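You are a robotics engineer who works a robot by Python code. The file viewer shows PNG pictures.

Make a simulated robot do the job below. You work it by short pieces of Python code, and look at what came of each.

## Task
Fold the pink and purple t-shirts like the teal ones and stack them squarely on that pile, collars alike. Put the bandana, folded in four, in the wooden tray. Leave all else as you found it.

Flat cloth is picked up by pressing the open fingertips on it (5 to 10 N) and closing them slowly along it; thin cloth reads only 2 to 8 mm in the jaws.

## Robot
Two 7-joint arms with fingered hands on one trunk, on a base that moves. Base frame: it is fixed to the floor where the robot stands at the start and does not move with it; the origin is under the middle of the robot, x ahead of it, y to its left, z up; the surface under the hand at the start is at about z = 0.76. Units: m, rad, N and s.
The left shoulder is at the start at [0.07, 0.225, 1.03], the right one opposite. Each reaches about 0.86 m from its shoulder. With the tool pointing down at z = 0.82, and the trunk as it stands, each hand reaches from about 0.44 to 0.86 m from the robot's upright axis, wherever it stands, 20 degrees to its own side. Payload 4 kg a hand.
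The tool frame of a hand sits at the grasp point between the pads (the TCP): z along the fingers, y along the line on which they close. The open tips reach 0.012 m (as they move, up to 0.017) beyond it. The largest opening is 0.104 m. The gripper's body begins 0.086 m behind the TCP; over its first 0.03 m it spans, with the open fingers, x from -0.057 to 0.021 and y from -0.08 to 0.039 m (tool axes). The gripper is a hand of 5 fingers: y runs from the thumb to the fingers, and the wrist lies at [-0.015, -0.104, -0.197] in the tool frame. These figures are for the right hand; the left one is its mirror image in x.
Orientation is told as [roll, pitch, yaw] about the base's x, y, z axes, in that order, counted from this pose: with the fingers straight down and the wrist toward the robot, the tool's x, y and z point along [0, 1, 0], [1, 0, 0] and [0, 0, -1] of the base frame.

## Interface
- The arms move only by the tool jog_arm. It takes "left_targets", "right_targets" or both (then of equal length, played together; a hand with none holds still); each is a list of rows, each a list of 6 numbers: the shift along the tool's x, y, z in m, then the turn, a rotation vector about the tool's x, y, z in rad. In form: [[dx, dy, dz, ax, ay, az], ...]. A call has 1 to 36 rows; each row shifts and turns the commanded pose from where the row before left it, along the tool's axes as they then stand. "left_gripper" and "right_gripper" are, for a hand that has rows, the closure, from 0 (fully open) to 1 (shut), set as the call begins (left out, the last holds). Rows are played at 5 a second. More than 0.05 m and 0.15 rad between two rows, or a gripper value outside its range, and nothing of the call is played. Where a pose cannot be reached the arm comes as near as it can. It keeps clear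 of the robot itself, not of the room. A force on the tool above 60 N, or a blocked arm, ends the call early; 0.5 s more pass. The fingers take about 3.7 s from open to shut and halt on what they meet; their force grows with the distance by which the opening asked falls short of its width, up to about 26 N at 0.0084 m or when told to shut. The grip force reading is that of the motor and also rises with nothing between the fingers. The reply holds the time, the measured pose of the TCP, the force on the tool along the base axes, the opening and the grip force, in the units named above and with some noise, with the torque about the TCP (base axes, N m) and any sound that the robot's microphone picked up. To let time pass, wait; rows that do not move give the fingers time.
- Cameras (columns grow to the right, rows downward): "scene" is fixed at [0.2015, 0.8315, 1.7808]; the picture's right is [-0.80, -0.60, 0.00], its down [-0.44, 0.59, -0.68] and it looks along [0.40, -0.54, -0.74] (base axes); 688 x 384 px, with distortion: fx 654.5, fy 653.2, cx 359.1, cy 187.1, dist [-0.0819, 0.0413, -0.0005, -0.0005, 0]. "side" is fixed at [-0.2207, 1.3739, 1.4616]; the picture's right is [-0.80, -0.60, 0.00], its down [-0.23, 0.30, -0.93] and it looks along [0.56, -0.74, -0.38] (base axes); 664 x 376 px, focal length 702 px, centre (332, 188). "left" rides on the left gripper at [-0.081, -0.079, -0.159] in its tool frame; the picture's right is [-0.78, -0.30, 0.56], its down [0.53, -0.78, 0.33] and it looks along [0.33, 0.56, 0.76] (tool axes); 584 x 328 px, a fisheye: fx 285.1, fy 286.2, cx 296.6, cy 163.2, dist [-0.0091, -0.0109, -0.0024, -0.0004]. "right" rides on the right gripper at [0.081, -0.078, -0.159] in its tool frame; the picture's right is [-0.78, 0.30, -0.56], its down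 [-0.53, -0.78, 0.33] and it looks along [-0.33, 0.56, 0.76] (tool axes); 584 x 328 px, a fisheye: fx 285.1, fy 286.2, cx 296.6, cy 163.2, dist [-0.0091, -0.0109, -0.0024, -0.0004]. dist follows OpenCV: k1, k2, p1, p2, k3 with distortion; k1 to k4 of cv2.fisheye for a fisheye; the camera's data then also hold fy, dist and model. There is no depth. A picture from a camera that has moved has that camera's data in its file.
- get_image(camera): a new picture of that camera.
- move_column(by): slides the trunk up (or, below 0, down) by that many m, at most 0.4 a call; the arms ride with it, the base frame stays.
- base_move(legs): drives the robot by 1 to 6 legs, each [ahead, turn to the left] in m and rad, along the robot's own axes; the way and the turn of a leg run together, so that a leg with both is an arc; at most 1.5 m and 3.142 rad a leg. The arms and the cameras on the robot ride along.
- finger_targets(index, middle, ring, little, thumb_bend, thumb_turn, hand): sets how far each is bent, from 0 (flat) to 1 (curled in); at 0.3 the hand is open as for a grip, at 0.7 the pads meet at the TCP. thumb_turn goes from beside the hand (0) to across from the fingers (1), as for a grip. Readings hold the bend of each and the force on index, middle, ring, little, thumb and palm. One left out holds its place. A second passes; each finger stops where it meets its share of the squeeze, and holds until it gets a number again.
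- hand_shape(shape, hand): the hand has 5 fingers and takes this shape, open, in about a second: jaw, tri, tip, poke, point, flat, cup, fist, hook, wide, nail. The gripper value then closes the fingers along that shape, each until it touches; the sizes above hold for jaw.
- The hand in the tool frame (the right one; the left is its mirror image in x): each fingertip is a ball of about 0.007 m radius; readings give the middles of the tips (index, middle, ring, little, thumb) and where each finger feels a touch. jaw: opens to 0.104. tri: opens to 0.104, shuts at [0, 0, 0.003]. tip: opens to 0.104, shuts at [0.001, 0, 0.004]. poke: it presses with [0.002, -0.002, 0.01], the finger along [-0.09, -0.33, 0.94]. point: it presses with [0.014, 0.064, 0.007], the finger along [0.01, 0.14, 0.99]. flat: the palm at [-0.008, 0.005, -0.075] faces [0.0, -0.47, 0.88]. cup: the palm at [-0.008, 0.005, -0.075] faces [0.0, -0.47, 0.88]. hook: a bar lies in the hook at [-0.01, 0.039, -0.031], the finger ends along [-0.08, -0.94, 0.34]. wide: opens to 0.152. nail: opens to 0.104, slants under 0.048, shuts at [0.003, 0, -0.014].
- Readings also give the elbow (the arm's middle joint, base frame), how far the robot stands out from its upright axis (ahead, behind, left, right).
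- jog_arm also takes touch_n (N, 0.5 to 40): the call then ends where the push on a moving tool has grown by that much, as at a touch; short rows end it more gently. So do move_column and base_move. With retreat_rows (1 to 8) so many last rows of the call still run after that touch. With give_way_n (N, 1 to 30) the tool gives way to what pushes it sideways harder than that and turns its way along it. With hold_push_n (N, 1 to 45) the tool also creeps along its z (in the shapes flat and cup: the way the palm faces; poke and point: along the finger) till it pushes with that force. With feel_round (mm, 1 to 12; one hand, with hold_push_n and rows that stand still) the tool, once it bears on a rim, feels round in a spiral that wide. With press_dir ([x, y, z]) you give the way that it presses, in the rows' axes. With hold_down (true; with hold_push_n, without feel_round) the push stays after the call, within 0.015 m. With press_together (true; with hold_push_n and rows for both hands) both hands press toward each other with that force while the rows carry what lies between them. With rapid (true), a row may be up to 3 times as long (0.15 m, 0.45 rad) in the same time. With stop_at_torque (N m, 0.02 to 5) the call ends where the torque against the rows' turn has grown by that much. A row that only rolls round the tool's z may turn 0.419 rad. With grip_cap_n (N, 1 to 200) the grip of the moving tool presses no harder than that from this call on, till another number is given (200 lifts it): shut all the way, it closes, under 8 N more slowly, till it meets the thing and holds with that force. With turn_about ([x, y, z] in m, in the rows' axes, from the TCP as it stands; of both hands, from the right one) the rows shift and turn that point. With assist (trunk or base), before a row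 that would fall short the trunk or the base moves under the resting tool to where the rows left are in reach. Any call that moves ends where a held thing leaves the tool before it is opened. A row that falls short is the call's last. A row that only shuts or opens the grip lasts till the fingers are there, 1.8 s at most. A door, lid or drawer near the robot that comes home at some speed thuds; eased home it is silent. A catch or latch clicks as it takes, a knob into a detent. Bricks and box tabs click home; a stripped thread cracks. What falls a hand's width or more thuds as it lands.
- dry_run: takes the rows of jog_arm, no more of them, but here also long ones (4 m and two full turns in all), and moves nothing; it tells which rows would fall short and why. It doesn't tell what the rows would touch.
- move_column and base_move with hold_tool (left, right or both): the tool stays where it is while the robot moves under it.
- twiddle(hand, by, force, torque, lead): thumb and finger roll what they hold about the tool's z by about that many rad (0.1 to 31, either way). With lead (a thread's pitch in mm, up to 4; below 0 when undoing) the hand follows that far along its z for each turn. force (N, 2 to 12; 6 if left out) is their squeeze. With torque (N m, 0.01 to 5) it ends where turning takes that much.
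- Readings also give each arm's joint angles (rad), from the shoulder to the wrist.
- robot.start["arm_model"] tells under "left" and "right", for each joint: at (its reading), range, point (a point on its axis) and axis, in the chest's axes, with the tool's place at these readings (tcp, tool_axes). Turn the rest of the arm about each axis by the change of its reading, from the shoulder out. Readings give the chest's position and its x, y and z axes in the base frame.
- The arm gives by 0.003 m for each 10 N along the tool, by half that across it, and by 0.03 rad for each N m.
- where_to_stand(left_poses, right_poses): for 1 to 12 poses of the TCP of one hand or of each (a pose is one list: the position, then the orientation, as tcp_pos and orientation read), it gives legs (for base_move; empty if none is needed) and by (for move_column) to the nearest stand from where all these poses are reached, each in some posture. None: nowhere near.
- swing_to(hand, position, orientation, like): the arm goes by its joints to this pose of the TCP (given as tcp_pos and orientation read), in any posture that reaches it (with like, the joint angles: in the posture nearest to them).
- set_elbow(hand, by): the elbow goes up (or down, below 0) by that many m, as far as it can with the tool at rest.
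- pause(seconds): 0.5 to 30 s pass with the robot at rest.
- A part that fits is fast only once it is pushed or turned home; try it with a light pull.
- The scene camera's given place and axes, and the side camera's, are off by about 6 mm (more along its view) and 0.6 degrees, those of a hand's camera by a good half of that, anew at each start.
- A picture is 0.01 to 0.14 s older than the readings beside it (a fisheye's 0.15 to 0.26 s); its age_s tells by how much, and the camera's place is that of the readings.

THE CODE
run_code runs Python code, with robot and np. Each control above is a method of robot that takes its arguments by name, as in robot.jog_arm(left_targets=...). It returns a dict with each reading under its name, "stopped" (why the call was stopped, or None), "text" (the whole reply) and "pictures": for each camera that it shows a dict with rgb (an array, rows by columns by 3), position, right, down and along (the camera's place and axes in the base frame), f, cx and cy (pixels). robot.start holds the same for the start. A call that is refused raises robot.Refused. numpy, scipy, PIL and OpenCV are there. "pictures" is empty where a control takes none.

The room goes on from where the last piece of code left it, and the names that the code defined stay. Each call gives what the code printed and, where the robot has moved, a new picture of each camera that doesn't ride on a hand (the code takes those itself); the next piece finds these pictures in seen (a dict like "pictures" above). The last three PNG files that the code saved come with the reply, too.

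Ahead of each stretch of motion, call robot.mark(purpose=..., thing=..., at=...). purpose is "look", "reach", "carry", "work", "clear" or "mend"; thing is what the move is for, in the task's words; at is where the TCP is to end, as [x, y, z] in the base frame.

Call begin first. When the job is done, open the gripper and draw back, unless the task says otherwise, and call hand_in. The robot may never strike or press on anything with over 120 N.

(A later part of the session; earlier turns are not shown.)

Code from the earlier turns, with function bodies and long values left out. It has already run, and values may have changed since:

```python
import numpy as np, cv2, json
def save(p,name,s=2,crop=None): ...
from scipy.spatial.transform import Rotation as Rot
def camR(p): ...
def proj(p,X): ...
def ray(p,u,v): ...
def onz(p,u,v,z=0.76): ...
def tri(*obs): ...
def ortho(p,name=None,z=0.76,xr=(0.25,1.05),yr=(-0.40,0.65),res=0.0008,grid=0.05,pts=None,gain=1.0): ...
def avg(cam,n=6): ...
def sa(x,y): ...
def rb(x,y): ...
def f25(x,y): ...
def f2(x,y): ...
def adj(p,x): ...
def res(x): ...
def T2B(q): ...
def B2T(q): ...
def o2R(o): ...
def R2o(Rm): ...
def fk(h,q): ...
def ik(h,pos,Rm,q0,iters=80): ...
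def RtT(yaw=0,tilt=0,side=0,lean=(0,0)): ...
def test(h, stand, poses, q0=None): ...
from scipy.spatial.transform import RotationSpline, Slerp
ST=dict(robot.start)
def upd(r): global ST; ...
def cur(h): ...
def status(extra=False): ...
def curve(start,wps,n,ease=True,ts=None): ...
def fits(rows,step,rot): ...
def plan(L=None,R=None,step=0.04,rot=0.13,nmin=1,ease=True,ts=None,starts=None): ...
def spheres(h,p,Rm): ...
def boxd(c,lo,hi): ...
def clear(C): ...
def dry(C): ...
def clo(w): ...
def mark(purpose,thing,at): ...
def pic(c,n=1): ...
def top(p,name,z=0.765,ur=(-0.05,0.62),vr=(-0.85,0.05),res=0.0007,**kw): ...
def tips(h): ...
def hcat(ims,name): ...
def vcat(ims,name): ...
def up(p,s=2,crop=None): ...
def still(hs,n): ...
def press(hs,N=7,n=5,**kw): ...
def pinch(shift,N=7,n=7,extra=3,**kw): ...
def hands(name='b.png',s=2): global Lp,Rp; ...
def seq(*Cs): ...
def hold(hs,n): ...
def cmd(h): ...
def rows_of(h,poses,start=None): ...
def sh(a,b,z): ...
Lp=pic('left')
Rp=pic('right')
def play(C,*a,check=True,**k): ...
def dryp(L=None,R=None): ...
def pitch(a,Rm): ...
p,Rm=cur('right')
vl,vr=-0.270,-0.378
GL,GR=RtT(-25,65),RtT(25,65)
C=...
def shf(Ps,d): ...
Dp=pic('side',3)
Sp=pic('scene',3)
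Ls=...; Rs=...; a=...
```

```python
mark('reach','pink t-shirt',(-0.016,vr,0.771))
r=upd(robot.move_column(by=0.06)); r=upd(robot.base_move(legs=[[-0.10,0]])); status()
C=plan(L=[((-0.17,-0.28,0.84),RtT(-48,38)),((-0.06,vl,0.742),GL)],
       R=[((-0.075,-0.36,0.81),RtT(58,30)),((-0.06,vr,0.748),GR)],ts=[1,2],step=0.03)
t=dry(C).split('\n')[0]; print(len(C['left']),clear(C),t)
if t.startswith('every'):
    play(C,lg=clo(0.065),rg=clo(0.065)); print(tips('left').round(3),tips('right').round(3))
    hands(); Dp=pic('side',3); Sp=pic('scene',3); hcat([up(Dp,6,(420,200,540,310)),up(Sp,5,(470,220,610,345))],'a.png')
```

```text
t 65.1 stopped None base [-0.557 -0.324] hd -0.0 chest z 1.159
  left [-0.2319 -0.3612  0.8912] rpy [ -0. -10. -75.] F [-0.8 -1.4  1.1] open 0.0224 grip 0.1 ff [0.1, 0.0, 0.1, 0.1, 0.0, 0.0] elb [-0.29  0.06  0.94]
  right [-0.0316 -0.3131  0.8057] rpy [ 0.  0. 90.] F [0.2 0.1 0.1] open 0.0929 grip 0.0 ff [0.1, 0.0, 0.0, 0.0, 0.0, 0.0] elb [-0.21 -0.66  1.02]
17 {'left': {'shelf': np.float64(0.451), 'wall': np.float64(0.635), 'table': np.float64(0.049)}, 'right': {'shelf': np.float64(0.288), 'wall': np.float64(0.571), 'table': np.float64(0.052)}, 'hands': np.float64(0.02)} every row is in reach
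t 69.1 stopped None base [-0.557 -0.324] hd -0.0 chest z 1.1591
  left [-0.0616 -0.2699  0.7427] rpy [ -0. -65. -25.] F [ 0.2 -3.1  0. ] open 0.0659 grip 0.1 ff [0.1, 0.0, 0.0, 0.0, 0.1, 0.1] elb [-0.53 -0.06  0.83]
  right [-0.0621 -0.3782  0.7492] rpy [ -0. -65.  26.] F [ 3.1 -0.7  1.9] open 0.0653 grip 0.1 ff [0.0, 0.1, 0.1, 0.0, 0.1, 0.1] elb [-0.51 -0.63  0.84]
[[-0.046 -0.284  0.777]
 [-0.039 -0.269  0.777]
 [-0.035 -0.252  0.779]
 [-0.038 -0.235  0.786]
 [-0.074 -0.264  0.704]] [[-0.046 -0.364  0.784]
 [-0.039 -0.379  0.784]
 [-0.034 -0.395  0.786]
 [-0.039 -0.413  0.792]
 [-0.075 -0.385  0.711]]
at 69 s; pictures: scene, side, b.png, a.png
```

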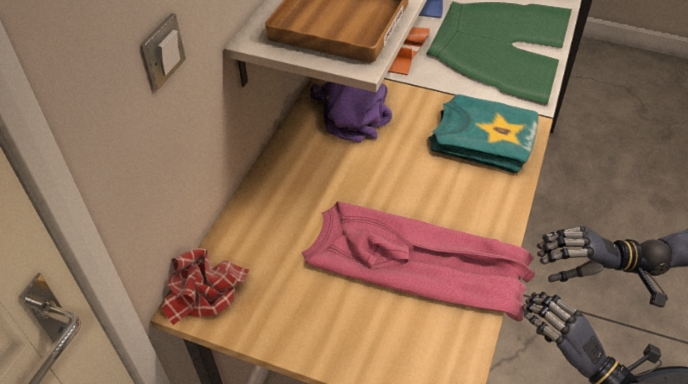

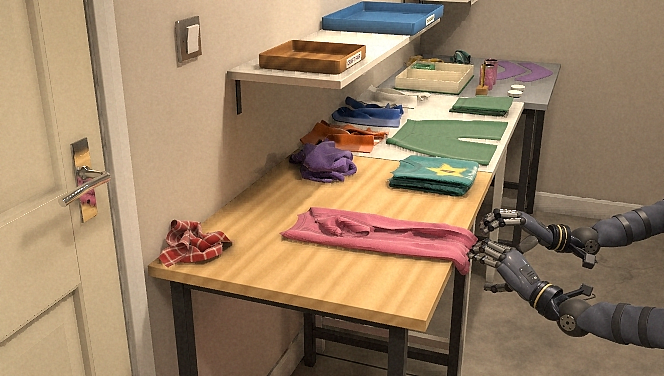

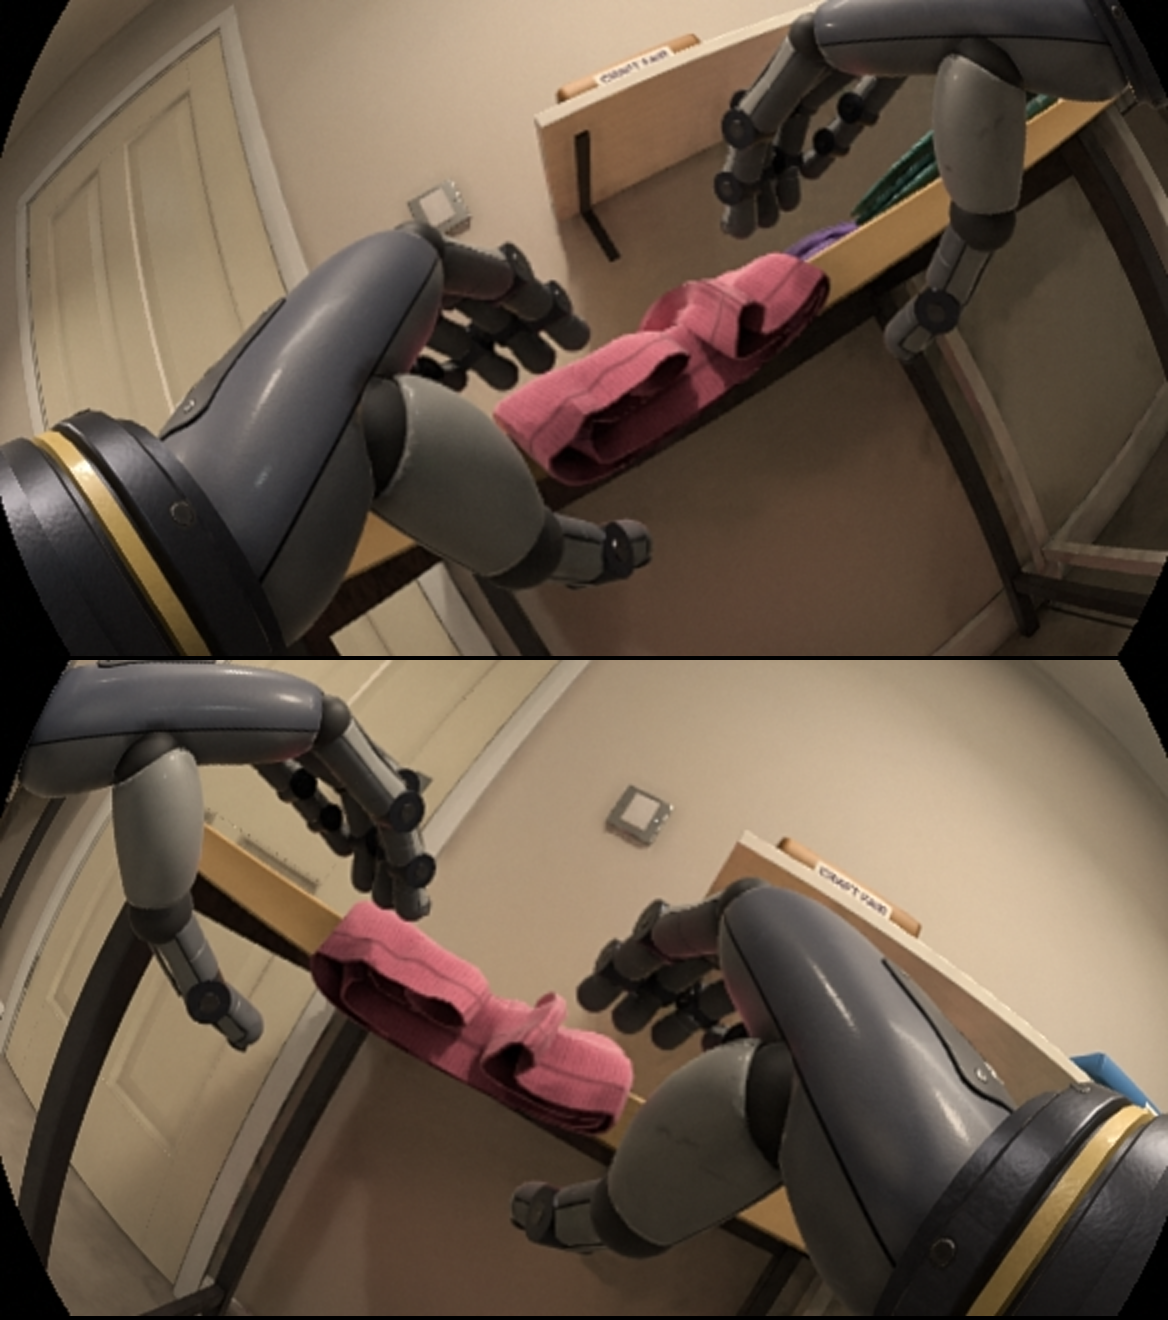

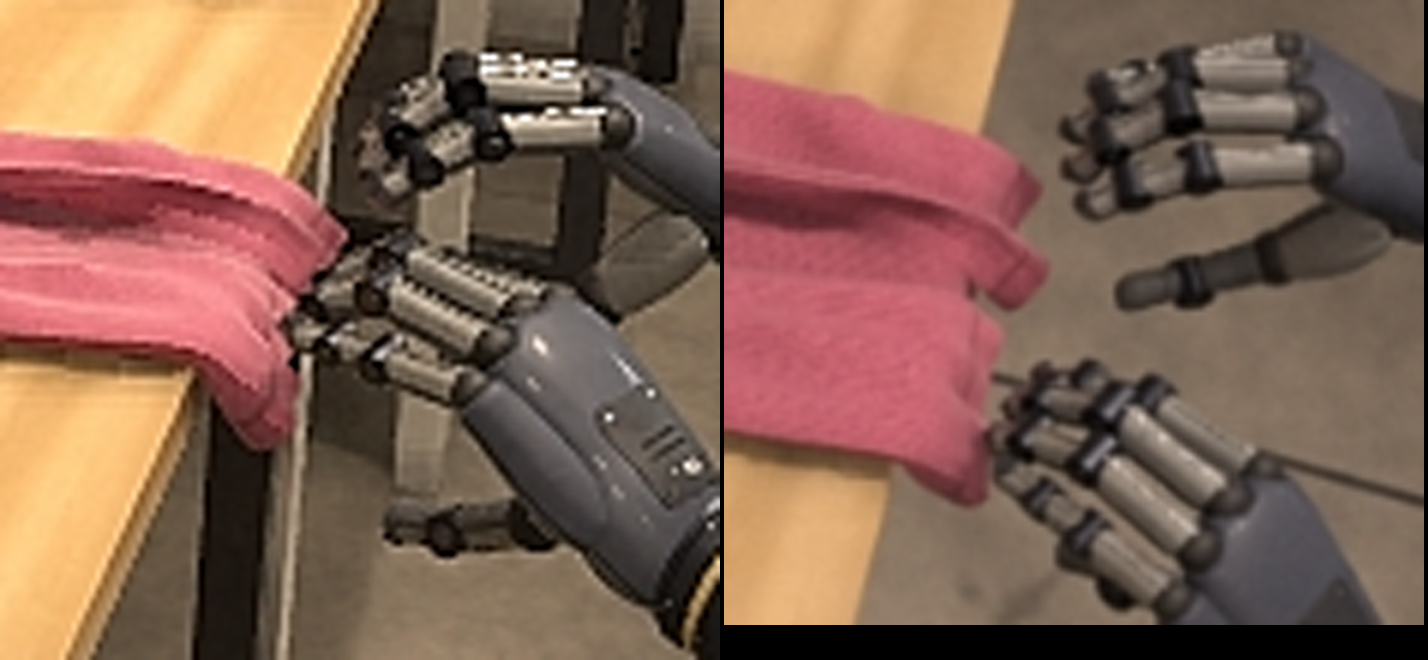

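```python
def t2(l,r): return tri((Lp,*f2(*l)),(Rp,*f2(r[0],r[1]-660)))
print('Lcorner',t2((563,483),(313,975)),'Rcorner',t2((828,288),(607,1131)),'flapL',t2((688,357),(465,1025)),'flapR',t2((738,358),(484,1065)))
def curvetri(pa,A,pb,B):
    B=np.array(B,float); Bd=np.concatenate([np.linspace(B[i],B[i+1],20) for i in range(len(B)-1)])
    for a in A:
        c=[tri((pa,*a),(pb,*b)) for b in Bd]; i=int(np.argmin([x[1][0] for x in c])); print(a,c[i])
hcat([up(Lp,5,(235,110,425,255)),up(Rp,5,(140,110,330,255))],'a.png')
print('shelf corner',t2((537,120),(745,832)))
def onu(p,x,y,u):
    d=ray(p,x,y); return (p['position']+d*(u-p['position'][0])/d[0]).round(4)
for q in [(620,467),(700,415),(760,370)]: print([onu(Lp,*f2(*q),u) for u in (-0.01,-0.025)])
for q in [(350,1015),(420,1047),(520,1097),(580,1127)]: print([onu(Rp,*f2(q[0],q[1]-660),u) for u in (-0.01,-0.025)])
print('edge',onu(Lp,*f2(880,214),0),onu(Lp,*f2(880,270),0),onu(Rp,*f2(260,862-660),0),onu(Rp,*f2(250,915-660),0))
```

```text
Lcorner (array([-0.0252, -0.2481,  0.7302]), [0.0026, 0.0026]) Rcorner (array([-0.0162, -0.3942,  0.7421]), [0.003, 0.003]) flapL (array([-0.0173, -0.3197,  0.7491]), [0.0028, 0.0028]) flapR (array([-0.0222, -0.3369,  0.7383]), [0.002, 0.002])
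shelf corner (array([ 0.3074, -0.3865,  1.0909]), [0.0005, 0.0005])
[array([-0.01  , -0.271 ,  0.7264]), array([-0.025 , -0.2709,  0.727 ])]
[array([-0.01  , -0.3122,  0.7279]), array([-0.025 , -0.3096,  0.7285])]
[array([-0.01  , -0.3461,  0.7306]), array([-0.025 , -0.3414,  0.731 ])]
[array([-0.01  , -0.2681,  0.7213]), array([-0.025 , -0.275 ,  0.7227])]
[array([-0.01  , -0.3057,  0.7273]), array([-0.025 , -0.3103,  0.7283])]
[array([-0.01  , -0.3554,  0.7324]), array([-0.025 , -0.357 ,  0.7331])]
[array([-0.01  , -0.3841,  0.7346]), array([-0.025 , -0.3839,  0.7351])]
edge [ 0.     -0.4549  0.7631] [ 0.     -0.4346  0.7386] [ 0.     -0.1621  0.7583] [ 0.     -0.1777  0.7314]
at 69 s; pictures: a.png
```

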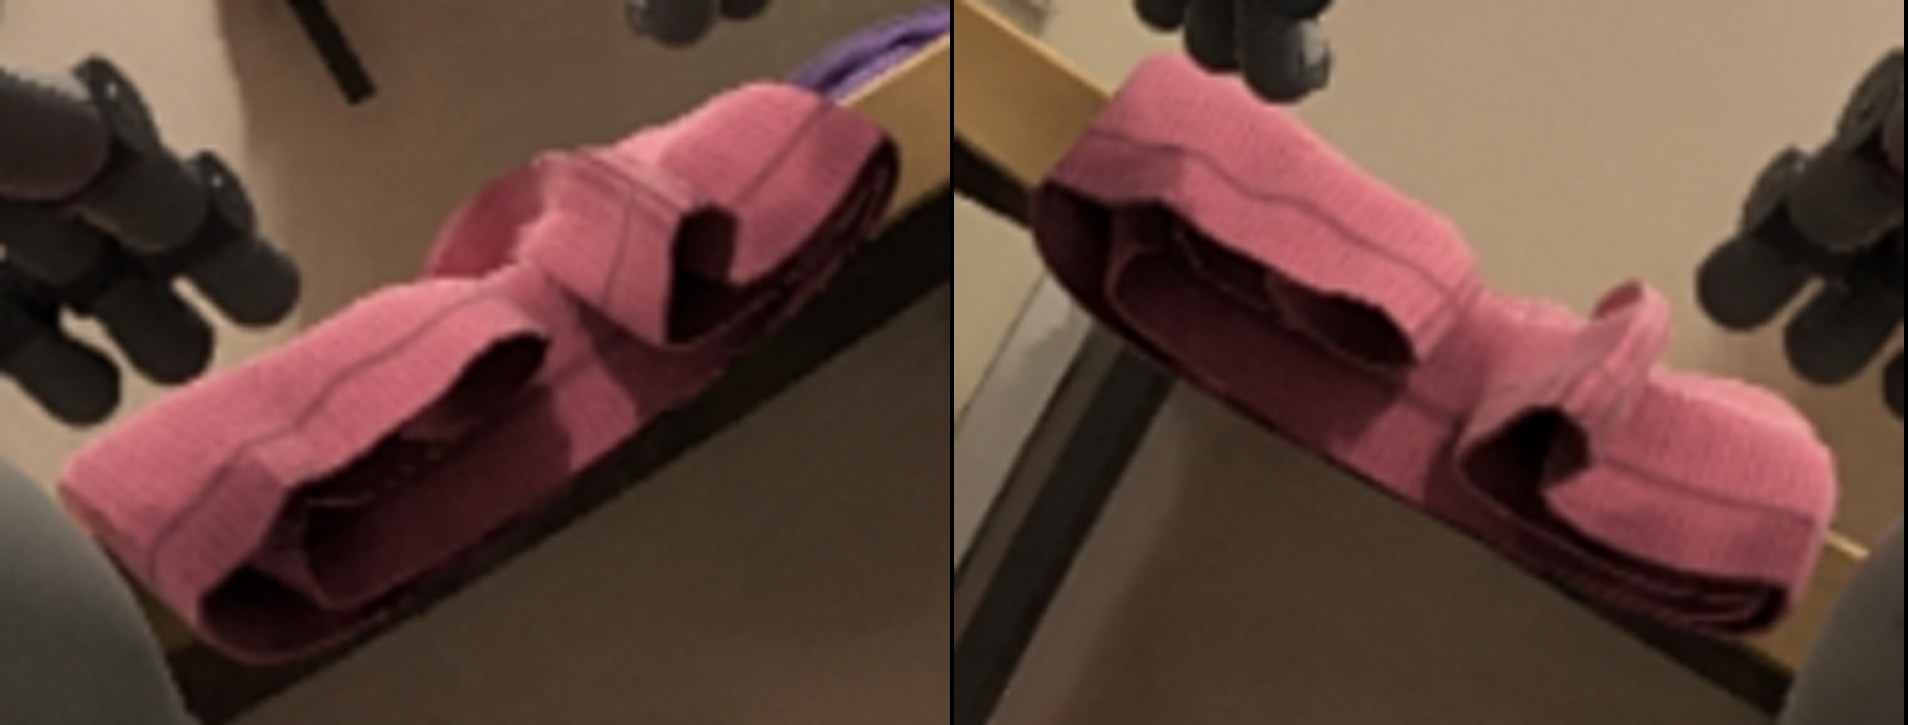

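```python
C=plan(L=[((-0.035,vl,0.752),GL),((0.006,vl,0.753),GL)],R=[((-0.035,vr,0.756),GR),((0.006,vr,0.757),GR)],step=0.012)
play(C,lg=clo(0.085),rg=clo(0.085)); print(tips('left').round(3),tips('right').round(3))
def lin(h,to,n):
    p,Rm=cur(h); sl=Slerp([0,1],Rot.from_matrix([Rm,to[1]])); return [(p+(np.array(to[0])-p)*(i+1)/n,sl((i+1)/n).as_matrix()) for i in range(n)]
def cv(h,wps,n,ts=None): return curve(cur(h),wps,n,False,ts)
C={'left':cv('left',[((-0.002,vl,0.767),GL),((-0.02,vl,0.771),GL)],14,[9,14]),'right':cv('right',[((-0.002,vr,0.768),GR),((-0.013,vr,0.772),GR)],14,[9,14])}
for h in C: C[h]+=[C[h][-1]]*4
play(C,lg=1,rg=1); print(ST['left_fingertips'],ST['right_fingertips'])
hands(); Dp=pic('side',3); Sp=pic('scene',3); hcat([up(Dp,6,(420,200,540,310)),up(Sp,5,(470,220,610,345))],'a.png')
```

```text
t 71.1 stopped None base [-0.557 -0.324] hd -0.0 chest z 1.1591
  left [ 0.0063 -0.2696  0.7532] rpy [  1. -65. -25.] F [-0.9 -3.2 -0.9] open 0.0864 grip 0.1 ff [0.0, 0.0, 0.0, 0.1, 0.0, 0.0] elb [-0.47 -0.06  0.83]
  right [ 0.0066 -0.3775  0.7569] rpy [  1. -65.  24.] F [ 1.6 -0.1  1.9] open 0.0856 grip 0.1 ff [0.1, 0.0, 0.0, 0.0, 0.0, 0.0] elb [-0.45 -0.62  0.84]
[[ 0.026 -0.285  0.796]
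 [ 0.032 -0.27   0.796]
 [ 0.037 -0.254  0.798]
 [ 0.031 -0.234  0.804]
 [-0.011 -0.261  0.705]] [[ 0.027 -0.362  0.8  ]
 [ 0.034 -0.377  0.799]
 [ 0.038 -0.394  0.801]
 [ 0.031 -0.415  0.81 ]
 [-0.01  -0.385  0.711]]
t 75.2 stopped None base [-0.557 -0.324] hd -0.0 chest z 1.1591
  left [-0.0201 -0.2697  0.7715] rpy [  0. -65. -25.] F [ 1.3 -1.6 -0.7] open 0.0 grip 26.7 ff [0.0, 0.1, 0.0, 0.0, 0.0, 0.0] elb [-0.5  -0.05  0.83]
  right [-0.0134 -0.3787  0.7724] rpy [ -1. -65.  26.] F [ 2.1 -1.   1.6] open 0.0 grip 25.9 ff [0.1, 0.0, 0.0, 0.1, 0.1, 0.0] elb [-0.48 -0.62  0.84]
[[-0.0056, 0.0036, 0.0037], [0.0128, 0.0024, 0.0034], [0.0273, -0.0001, 0.0007], [0.0425, 0.0385, -0.0115], [0.0, -0.0112, 0.0037]] [[0.0057, 0.0047, 0.0052], [-0.0092, 0.0045, 0.0048], [-0.0276, -0.0012, 0.0002], [-0.042, 0.0025, -0.0119], [-0.0004, -0.0107, 0.0037]]
at 76 s; pictures: scene, side, b.png, a.png
```

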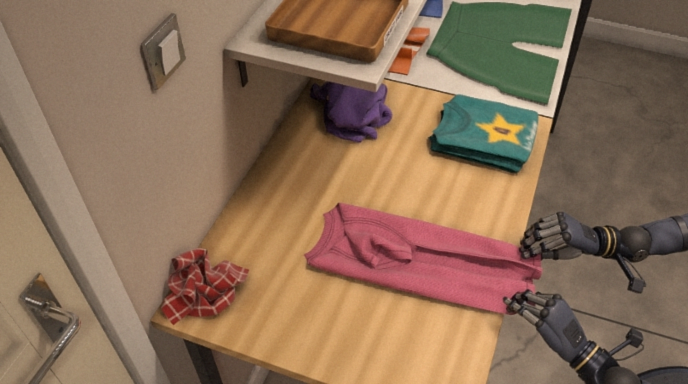

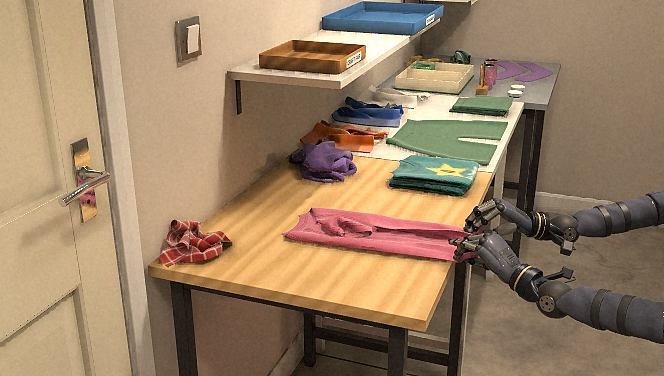

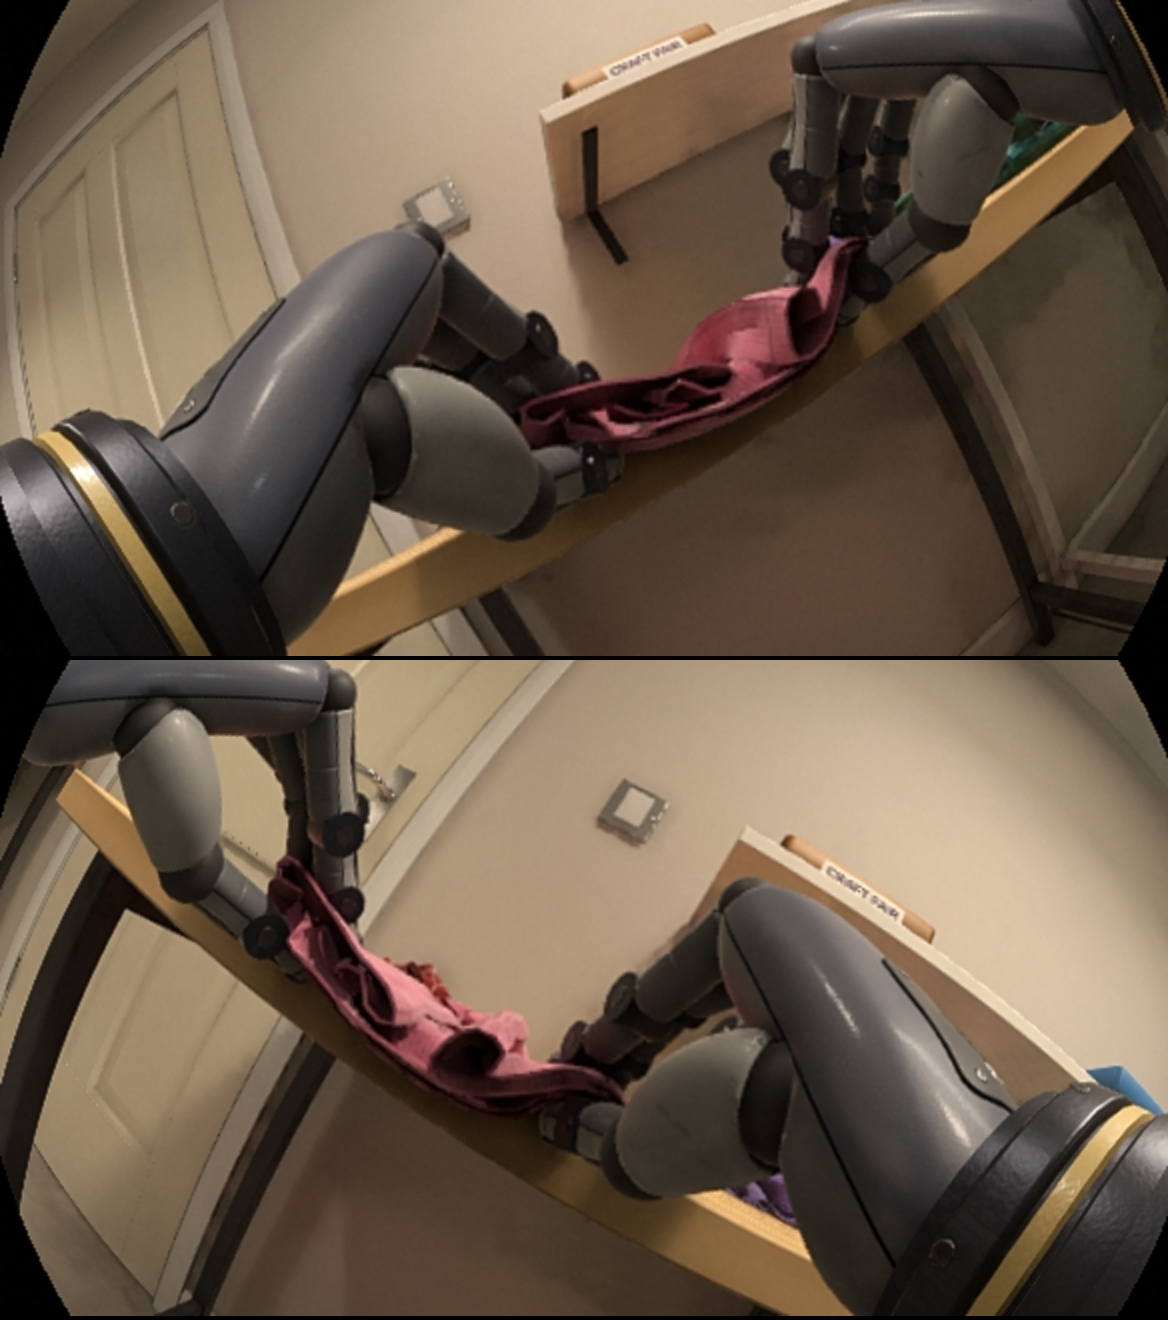

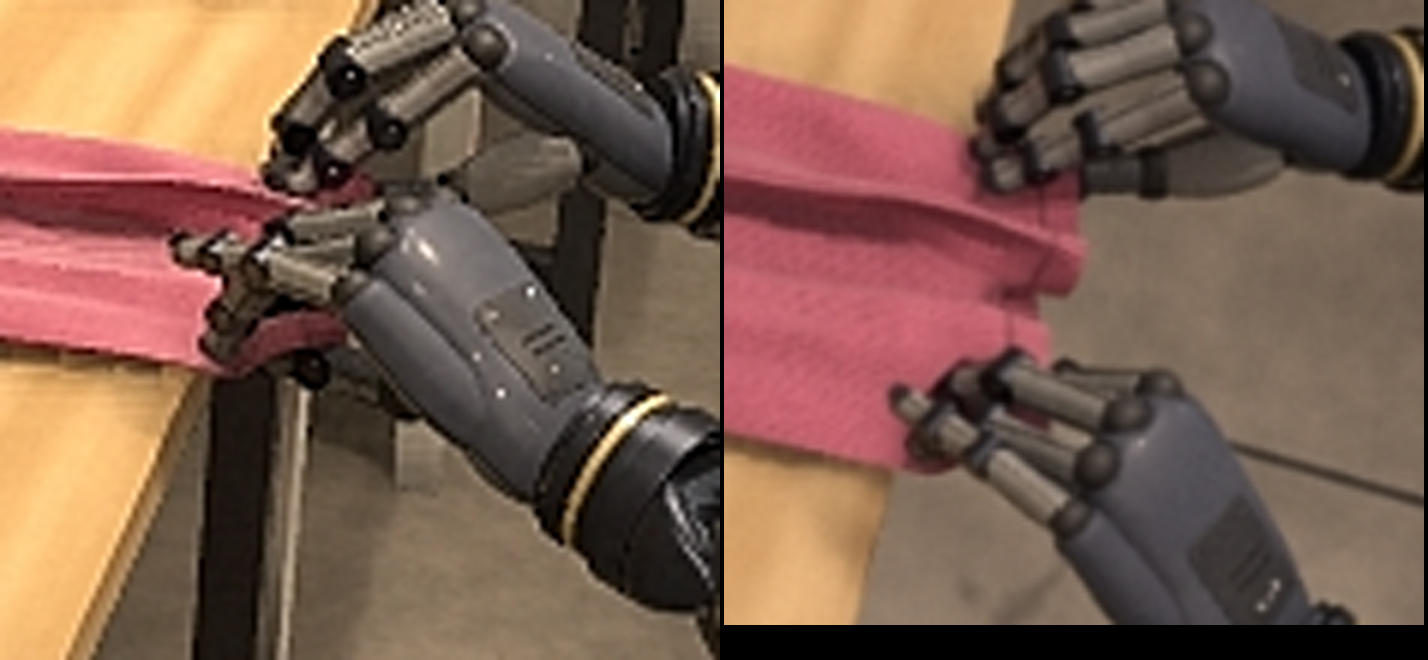

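```python
mark('work','pink t-shirt',(0.15,-0.36,0.805))
def both(wps,GL,GR,half=0.054,du=(0,0)):
    Lw=[];Rw=[]
    for w in wps:
        u,v,z,a=w[:4]; yw=w[4] if len(w)>4 else 0
        Z=Rot.from_euler('z',yw,degrees=True).as_matrix()
        Lw.append((np.array([u,v,z])+Z@np.array([du[0],half,0]),Z@pitch(a,GL))); Rw.append((np.array([u,v,z])+Z@np.array([du[1],-half,0]),Z@pitch(a,GR)))
    return dict(L=Lw,R=Rw)
C=plan(**both([(-0.09,-0.322,0.81,8),(-0.16,-0.318,0.865,22)],GL,GR,0.055,(-0.002,0.002)),step=0.02)
t=dry(C).split('\n')[0]; print(len(C['left']),t)
if t.startswith('every'):
    play(C)
    hands(); Dp=pic('side',3); Sp=pic('scene',3);vcat([up(Dp,4,(320,140,600,300)),top(Sp,None,vr=(-0.6,-0.1),ur=(-0.15,0.35))],'a.png')
```

```text
11 every row is in reach
t 78.8 stopped None base [-0.557 -0.324] hd -0.0 chest z 1.1591
  left [-0.1616 -0.2621  0.864 ] rpy [-13. -44. -14.] F [ 1.7 -1.9 -0.9] open 0.0 grip 26.6 ff [0.0, 0.0, 0.0, 0.0, 0.0, 0.1] elb [-0.62 -0.02  0.86]
  right [-0.1579 -0.373   0.8648] rpy [ 13. -44.  14.] F [1.5 0.2 0.6] open 0.0 grip 26.4 ff [0.0, 0.0, 0.0, 0.0, 0.0, 0.0] elb [-0.64 -0.56  0.86]
at 79 s; pictures: scene, side, b.png, a.png
```

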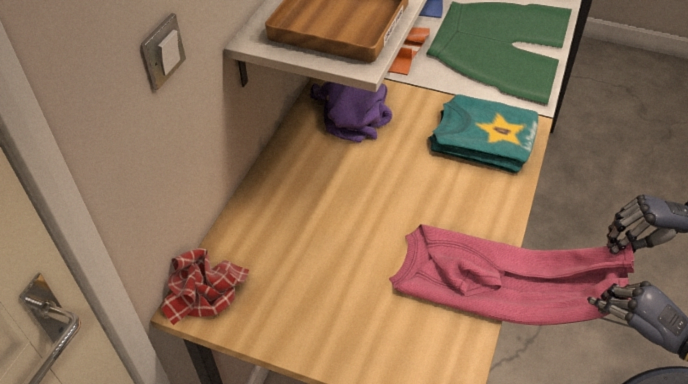

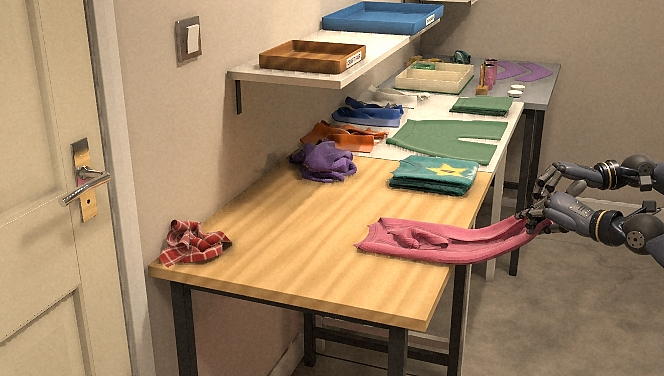

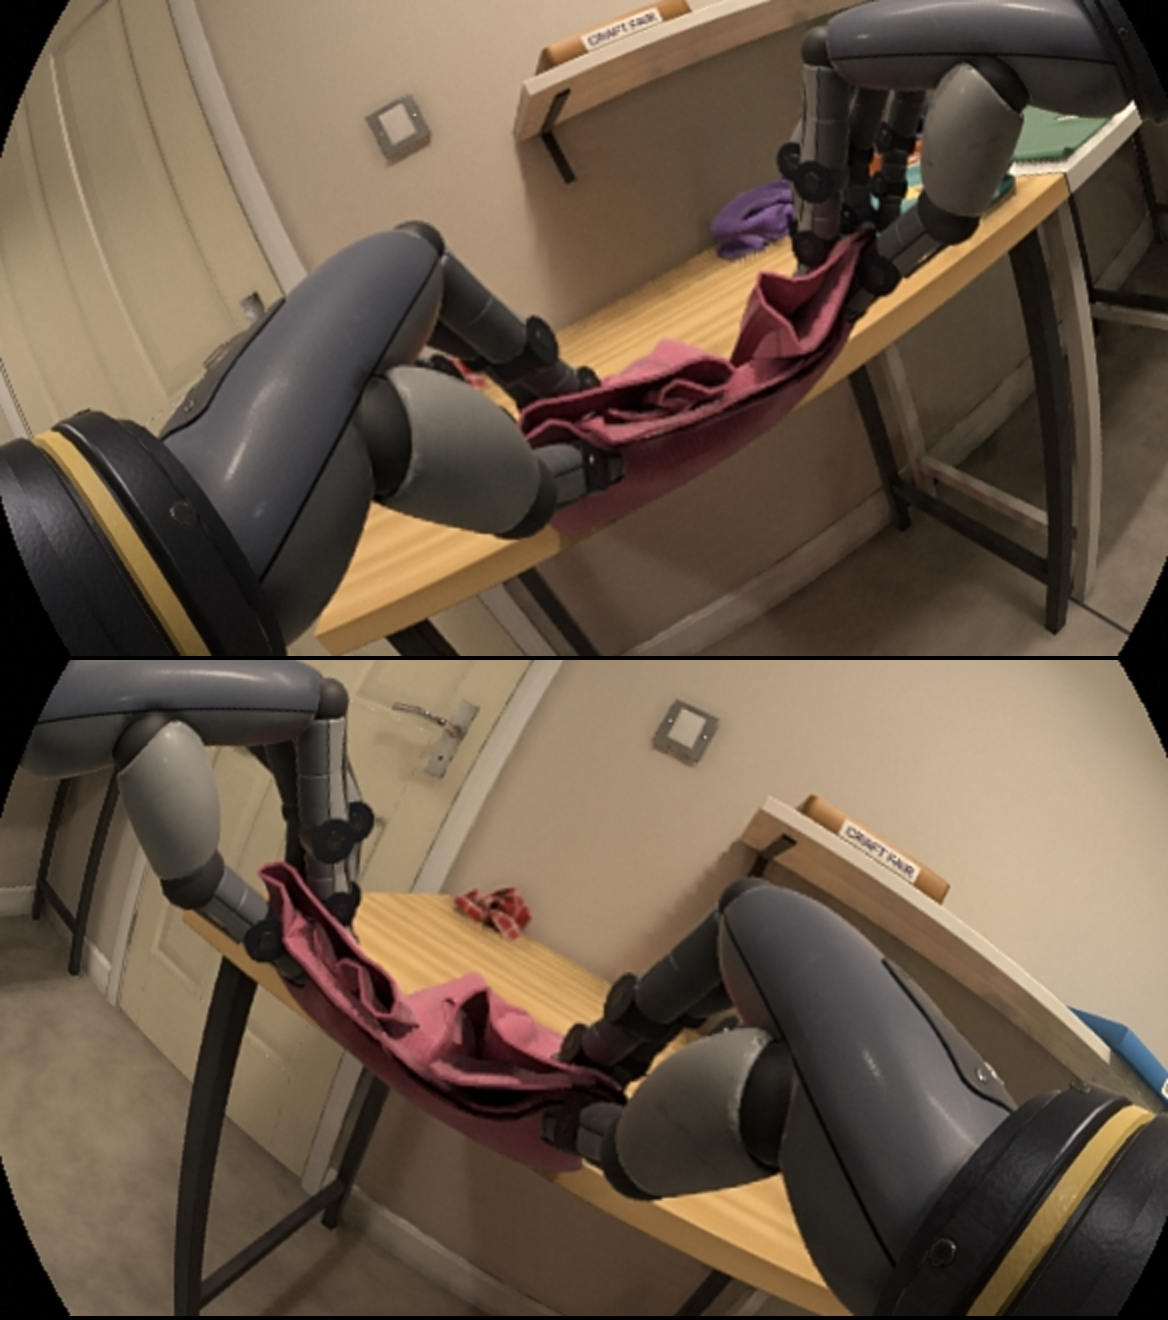

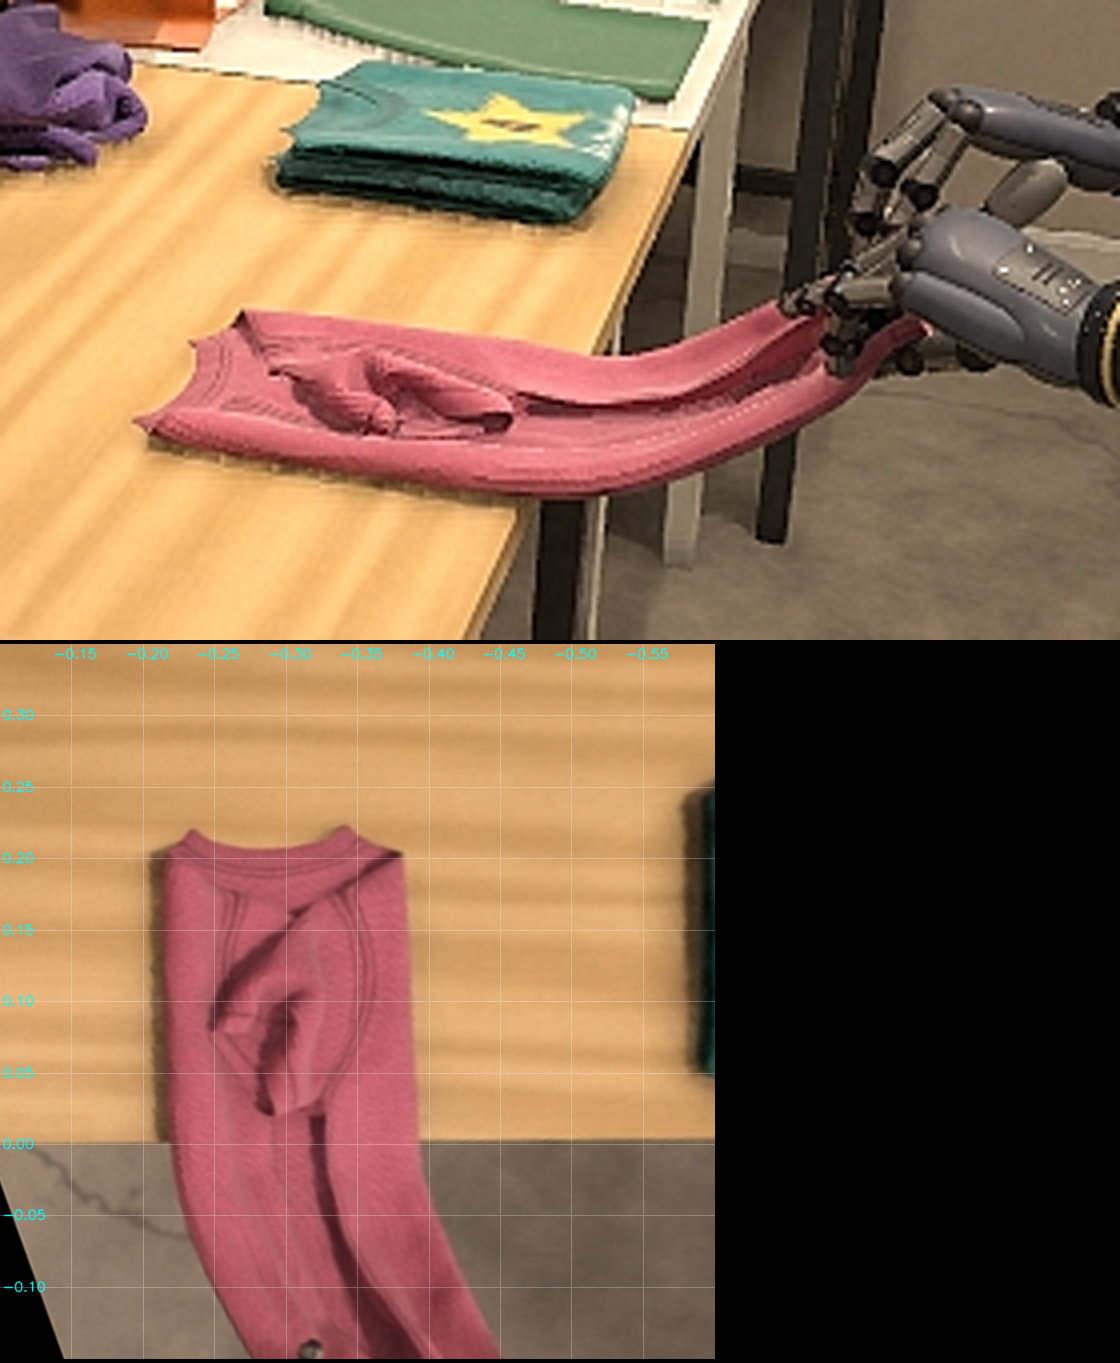

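```python
C=plan(**both([(-0.177,-0.316,0.89,28),(-0.125,-0.312,0.935,42),(-0.04,-0.306,0.95,55),(0.05,-0.302,0.915,66),(0.115,-0.299,0.85,74)],GL,GR,0.055,(-0.002,0.002)),step=0.025)
t=dry(C).split('\n'); print(len(C['left']),t[:2])
if not t[0].startswith('every'):
    print(dry({h:shf(C[h],(0,0,-0.05)) for h in C}))
else:
    play(C)
    hands(); Dp=pic('side',3); Sp=pic('scene',3);vcat([up(Dp,4,(320,140,600,300)),top(Sp,None,vr=(-0.6,-0.1),ur=(-0.15,0.35))],'a.png')
```

```text
22 ['left hand would fall short: row 4, 5, 6 (row 4: joint 4 at its end (1 is at the shoulder); short by 0.011 m and 0.052 rad; another posture of the arm reaches the last pose; with assist the robot looks for a place from which the rows are in reach)', 'right hand would fall short: row 4, 5 (row 4: joint 4 at its end (1 is at the shoulder); short by 0.009 m and 0.035 rad; another posture of the arm reaches the last pose; with assist the robot looks for a place from which the rows are in reach)']
every row is in reach
left fingertips at the last pose, as now bent (base frame): [[0.472, 0.192, 0.799], [0.469, 0.206, 0.791], [0.464, 0.224, 0.789], [0.5, 0.247, 0.789], [0.457, 0.196, 0.799]]
right fingertips at the last pose, as now bent (base frame): [[0.502, 0.105, 0.798], [0.509, 0.092, 0.791], [0.511, 0.073, 0.789], [0.523, 0.057, 0.793], [0.492, 0.092, 0.798]]
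at 79 s; pictures: scene, side
```

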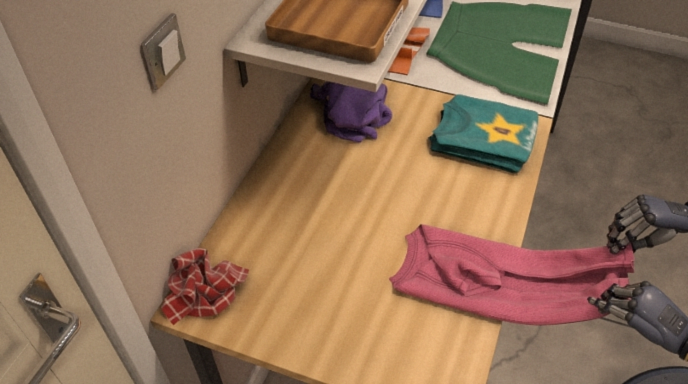

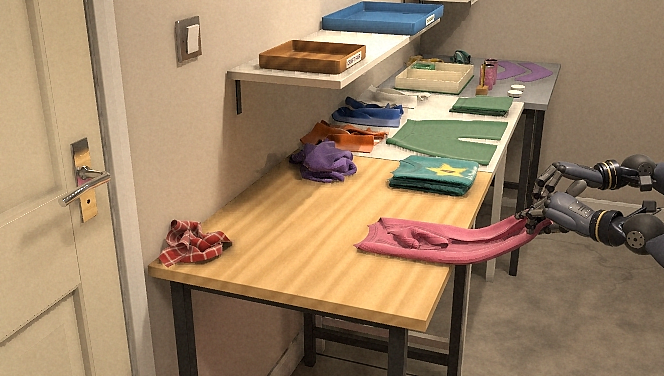

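```python
r=upd(robot.move_column(by=0.04)); status()
C=plan(**both([(-0.125,-0.312,0.935,38),(-0.04,-0.306,0.95,55),(0.05,-0.302,0.915,66),(0.115,-0.299,0.85,74)],GL,GR,0.055,(-0.002,0.002)),step=0.025)
t=dry(C).split('\n'); print(len(C['left']),t[:2])
if t[0].startswith('every'):
    play(C)
hands(); Dp=pic('side',3); Sp=pic('scene',3);vcat([up(Dp,4,(320,140,600,300)),top(Sp,None,vr=(-0.6,-0.1),ur=(-0.15,0.35))],'a.png')
```

```text
t 80.2 stopped None base [-0.557 -0.324] hd -0.0 chest z 1.1991
  left [-0.1622 -0.2624  0.9038] rpy [-13. -45. -14.] F [-0.3 -2.4 -2.1] open 0.0 grip 25.7 ff [0.1, 0.0, 0.1, 0.0, 0.1, 0.1] elb [-0.62 -0.02  0.91]
  right [-0.1576 -0.3727  0.9043] rpy [ 13. -44.  14.] F [ 2.3  0.2 -0.3] open 0.0 grip 26.0 ff [0.0, 0.1, 0.0, 0.0, 0.1, 0.1] elb [-0.64 -0.56  0.9 ]
20 ['every row is in reach', 'left fingertips at the last pose, as now bent (base frame): [[0.472, 0.193, 0.848], [0.469, 0.207, 0.841], [0.464, 0.225, 0.838], [0.5, 0.248, 0.838], [0.457, 0.197, 0.848]]']
t 85.3 stopped None base [-0.557 -0.324] hd -0.0 chest z 1.1981
  left [ 0.1131 -0.243   0.8498] rpy [-24.   7. -10.] F [ 1.1 -0.8  1.4] open 0.0 grip 26.4 ff [0.1, 0.1, 0.0, 0.1, 0.0, 0.0] elb [-0.24 -0.05  0.98]
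  right [ 0.118  -0.3549  0.8496] rpy [24.  7. 10.] F [0.4 1.1 2. ] open 0.0 grip 26.0 ff [0.0, 0.1, 0.0, 0.0, 0.0, 0.0] elb [-0.23 -0.58  1.  ]
at 85 s; pictures: scene, side, b.png, a.png
```

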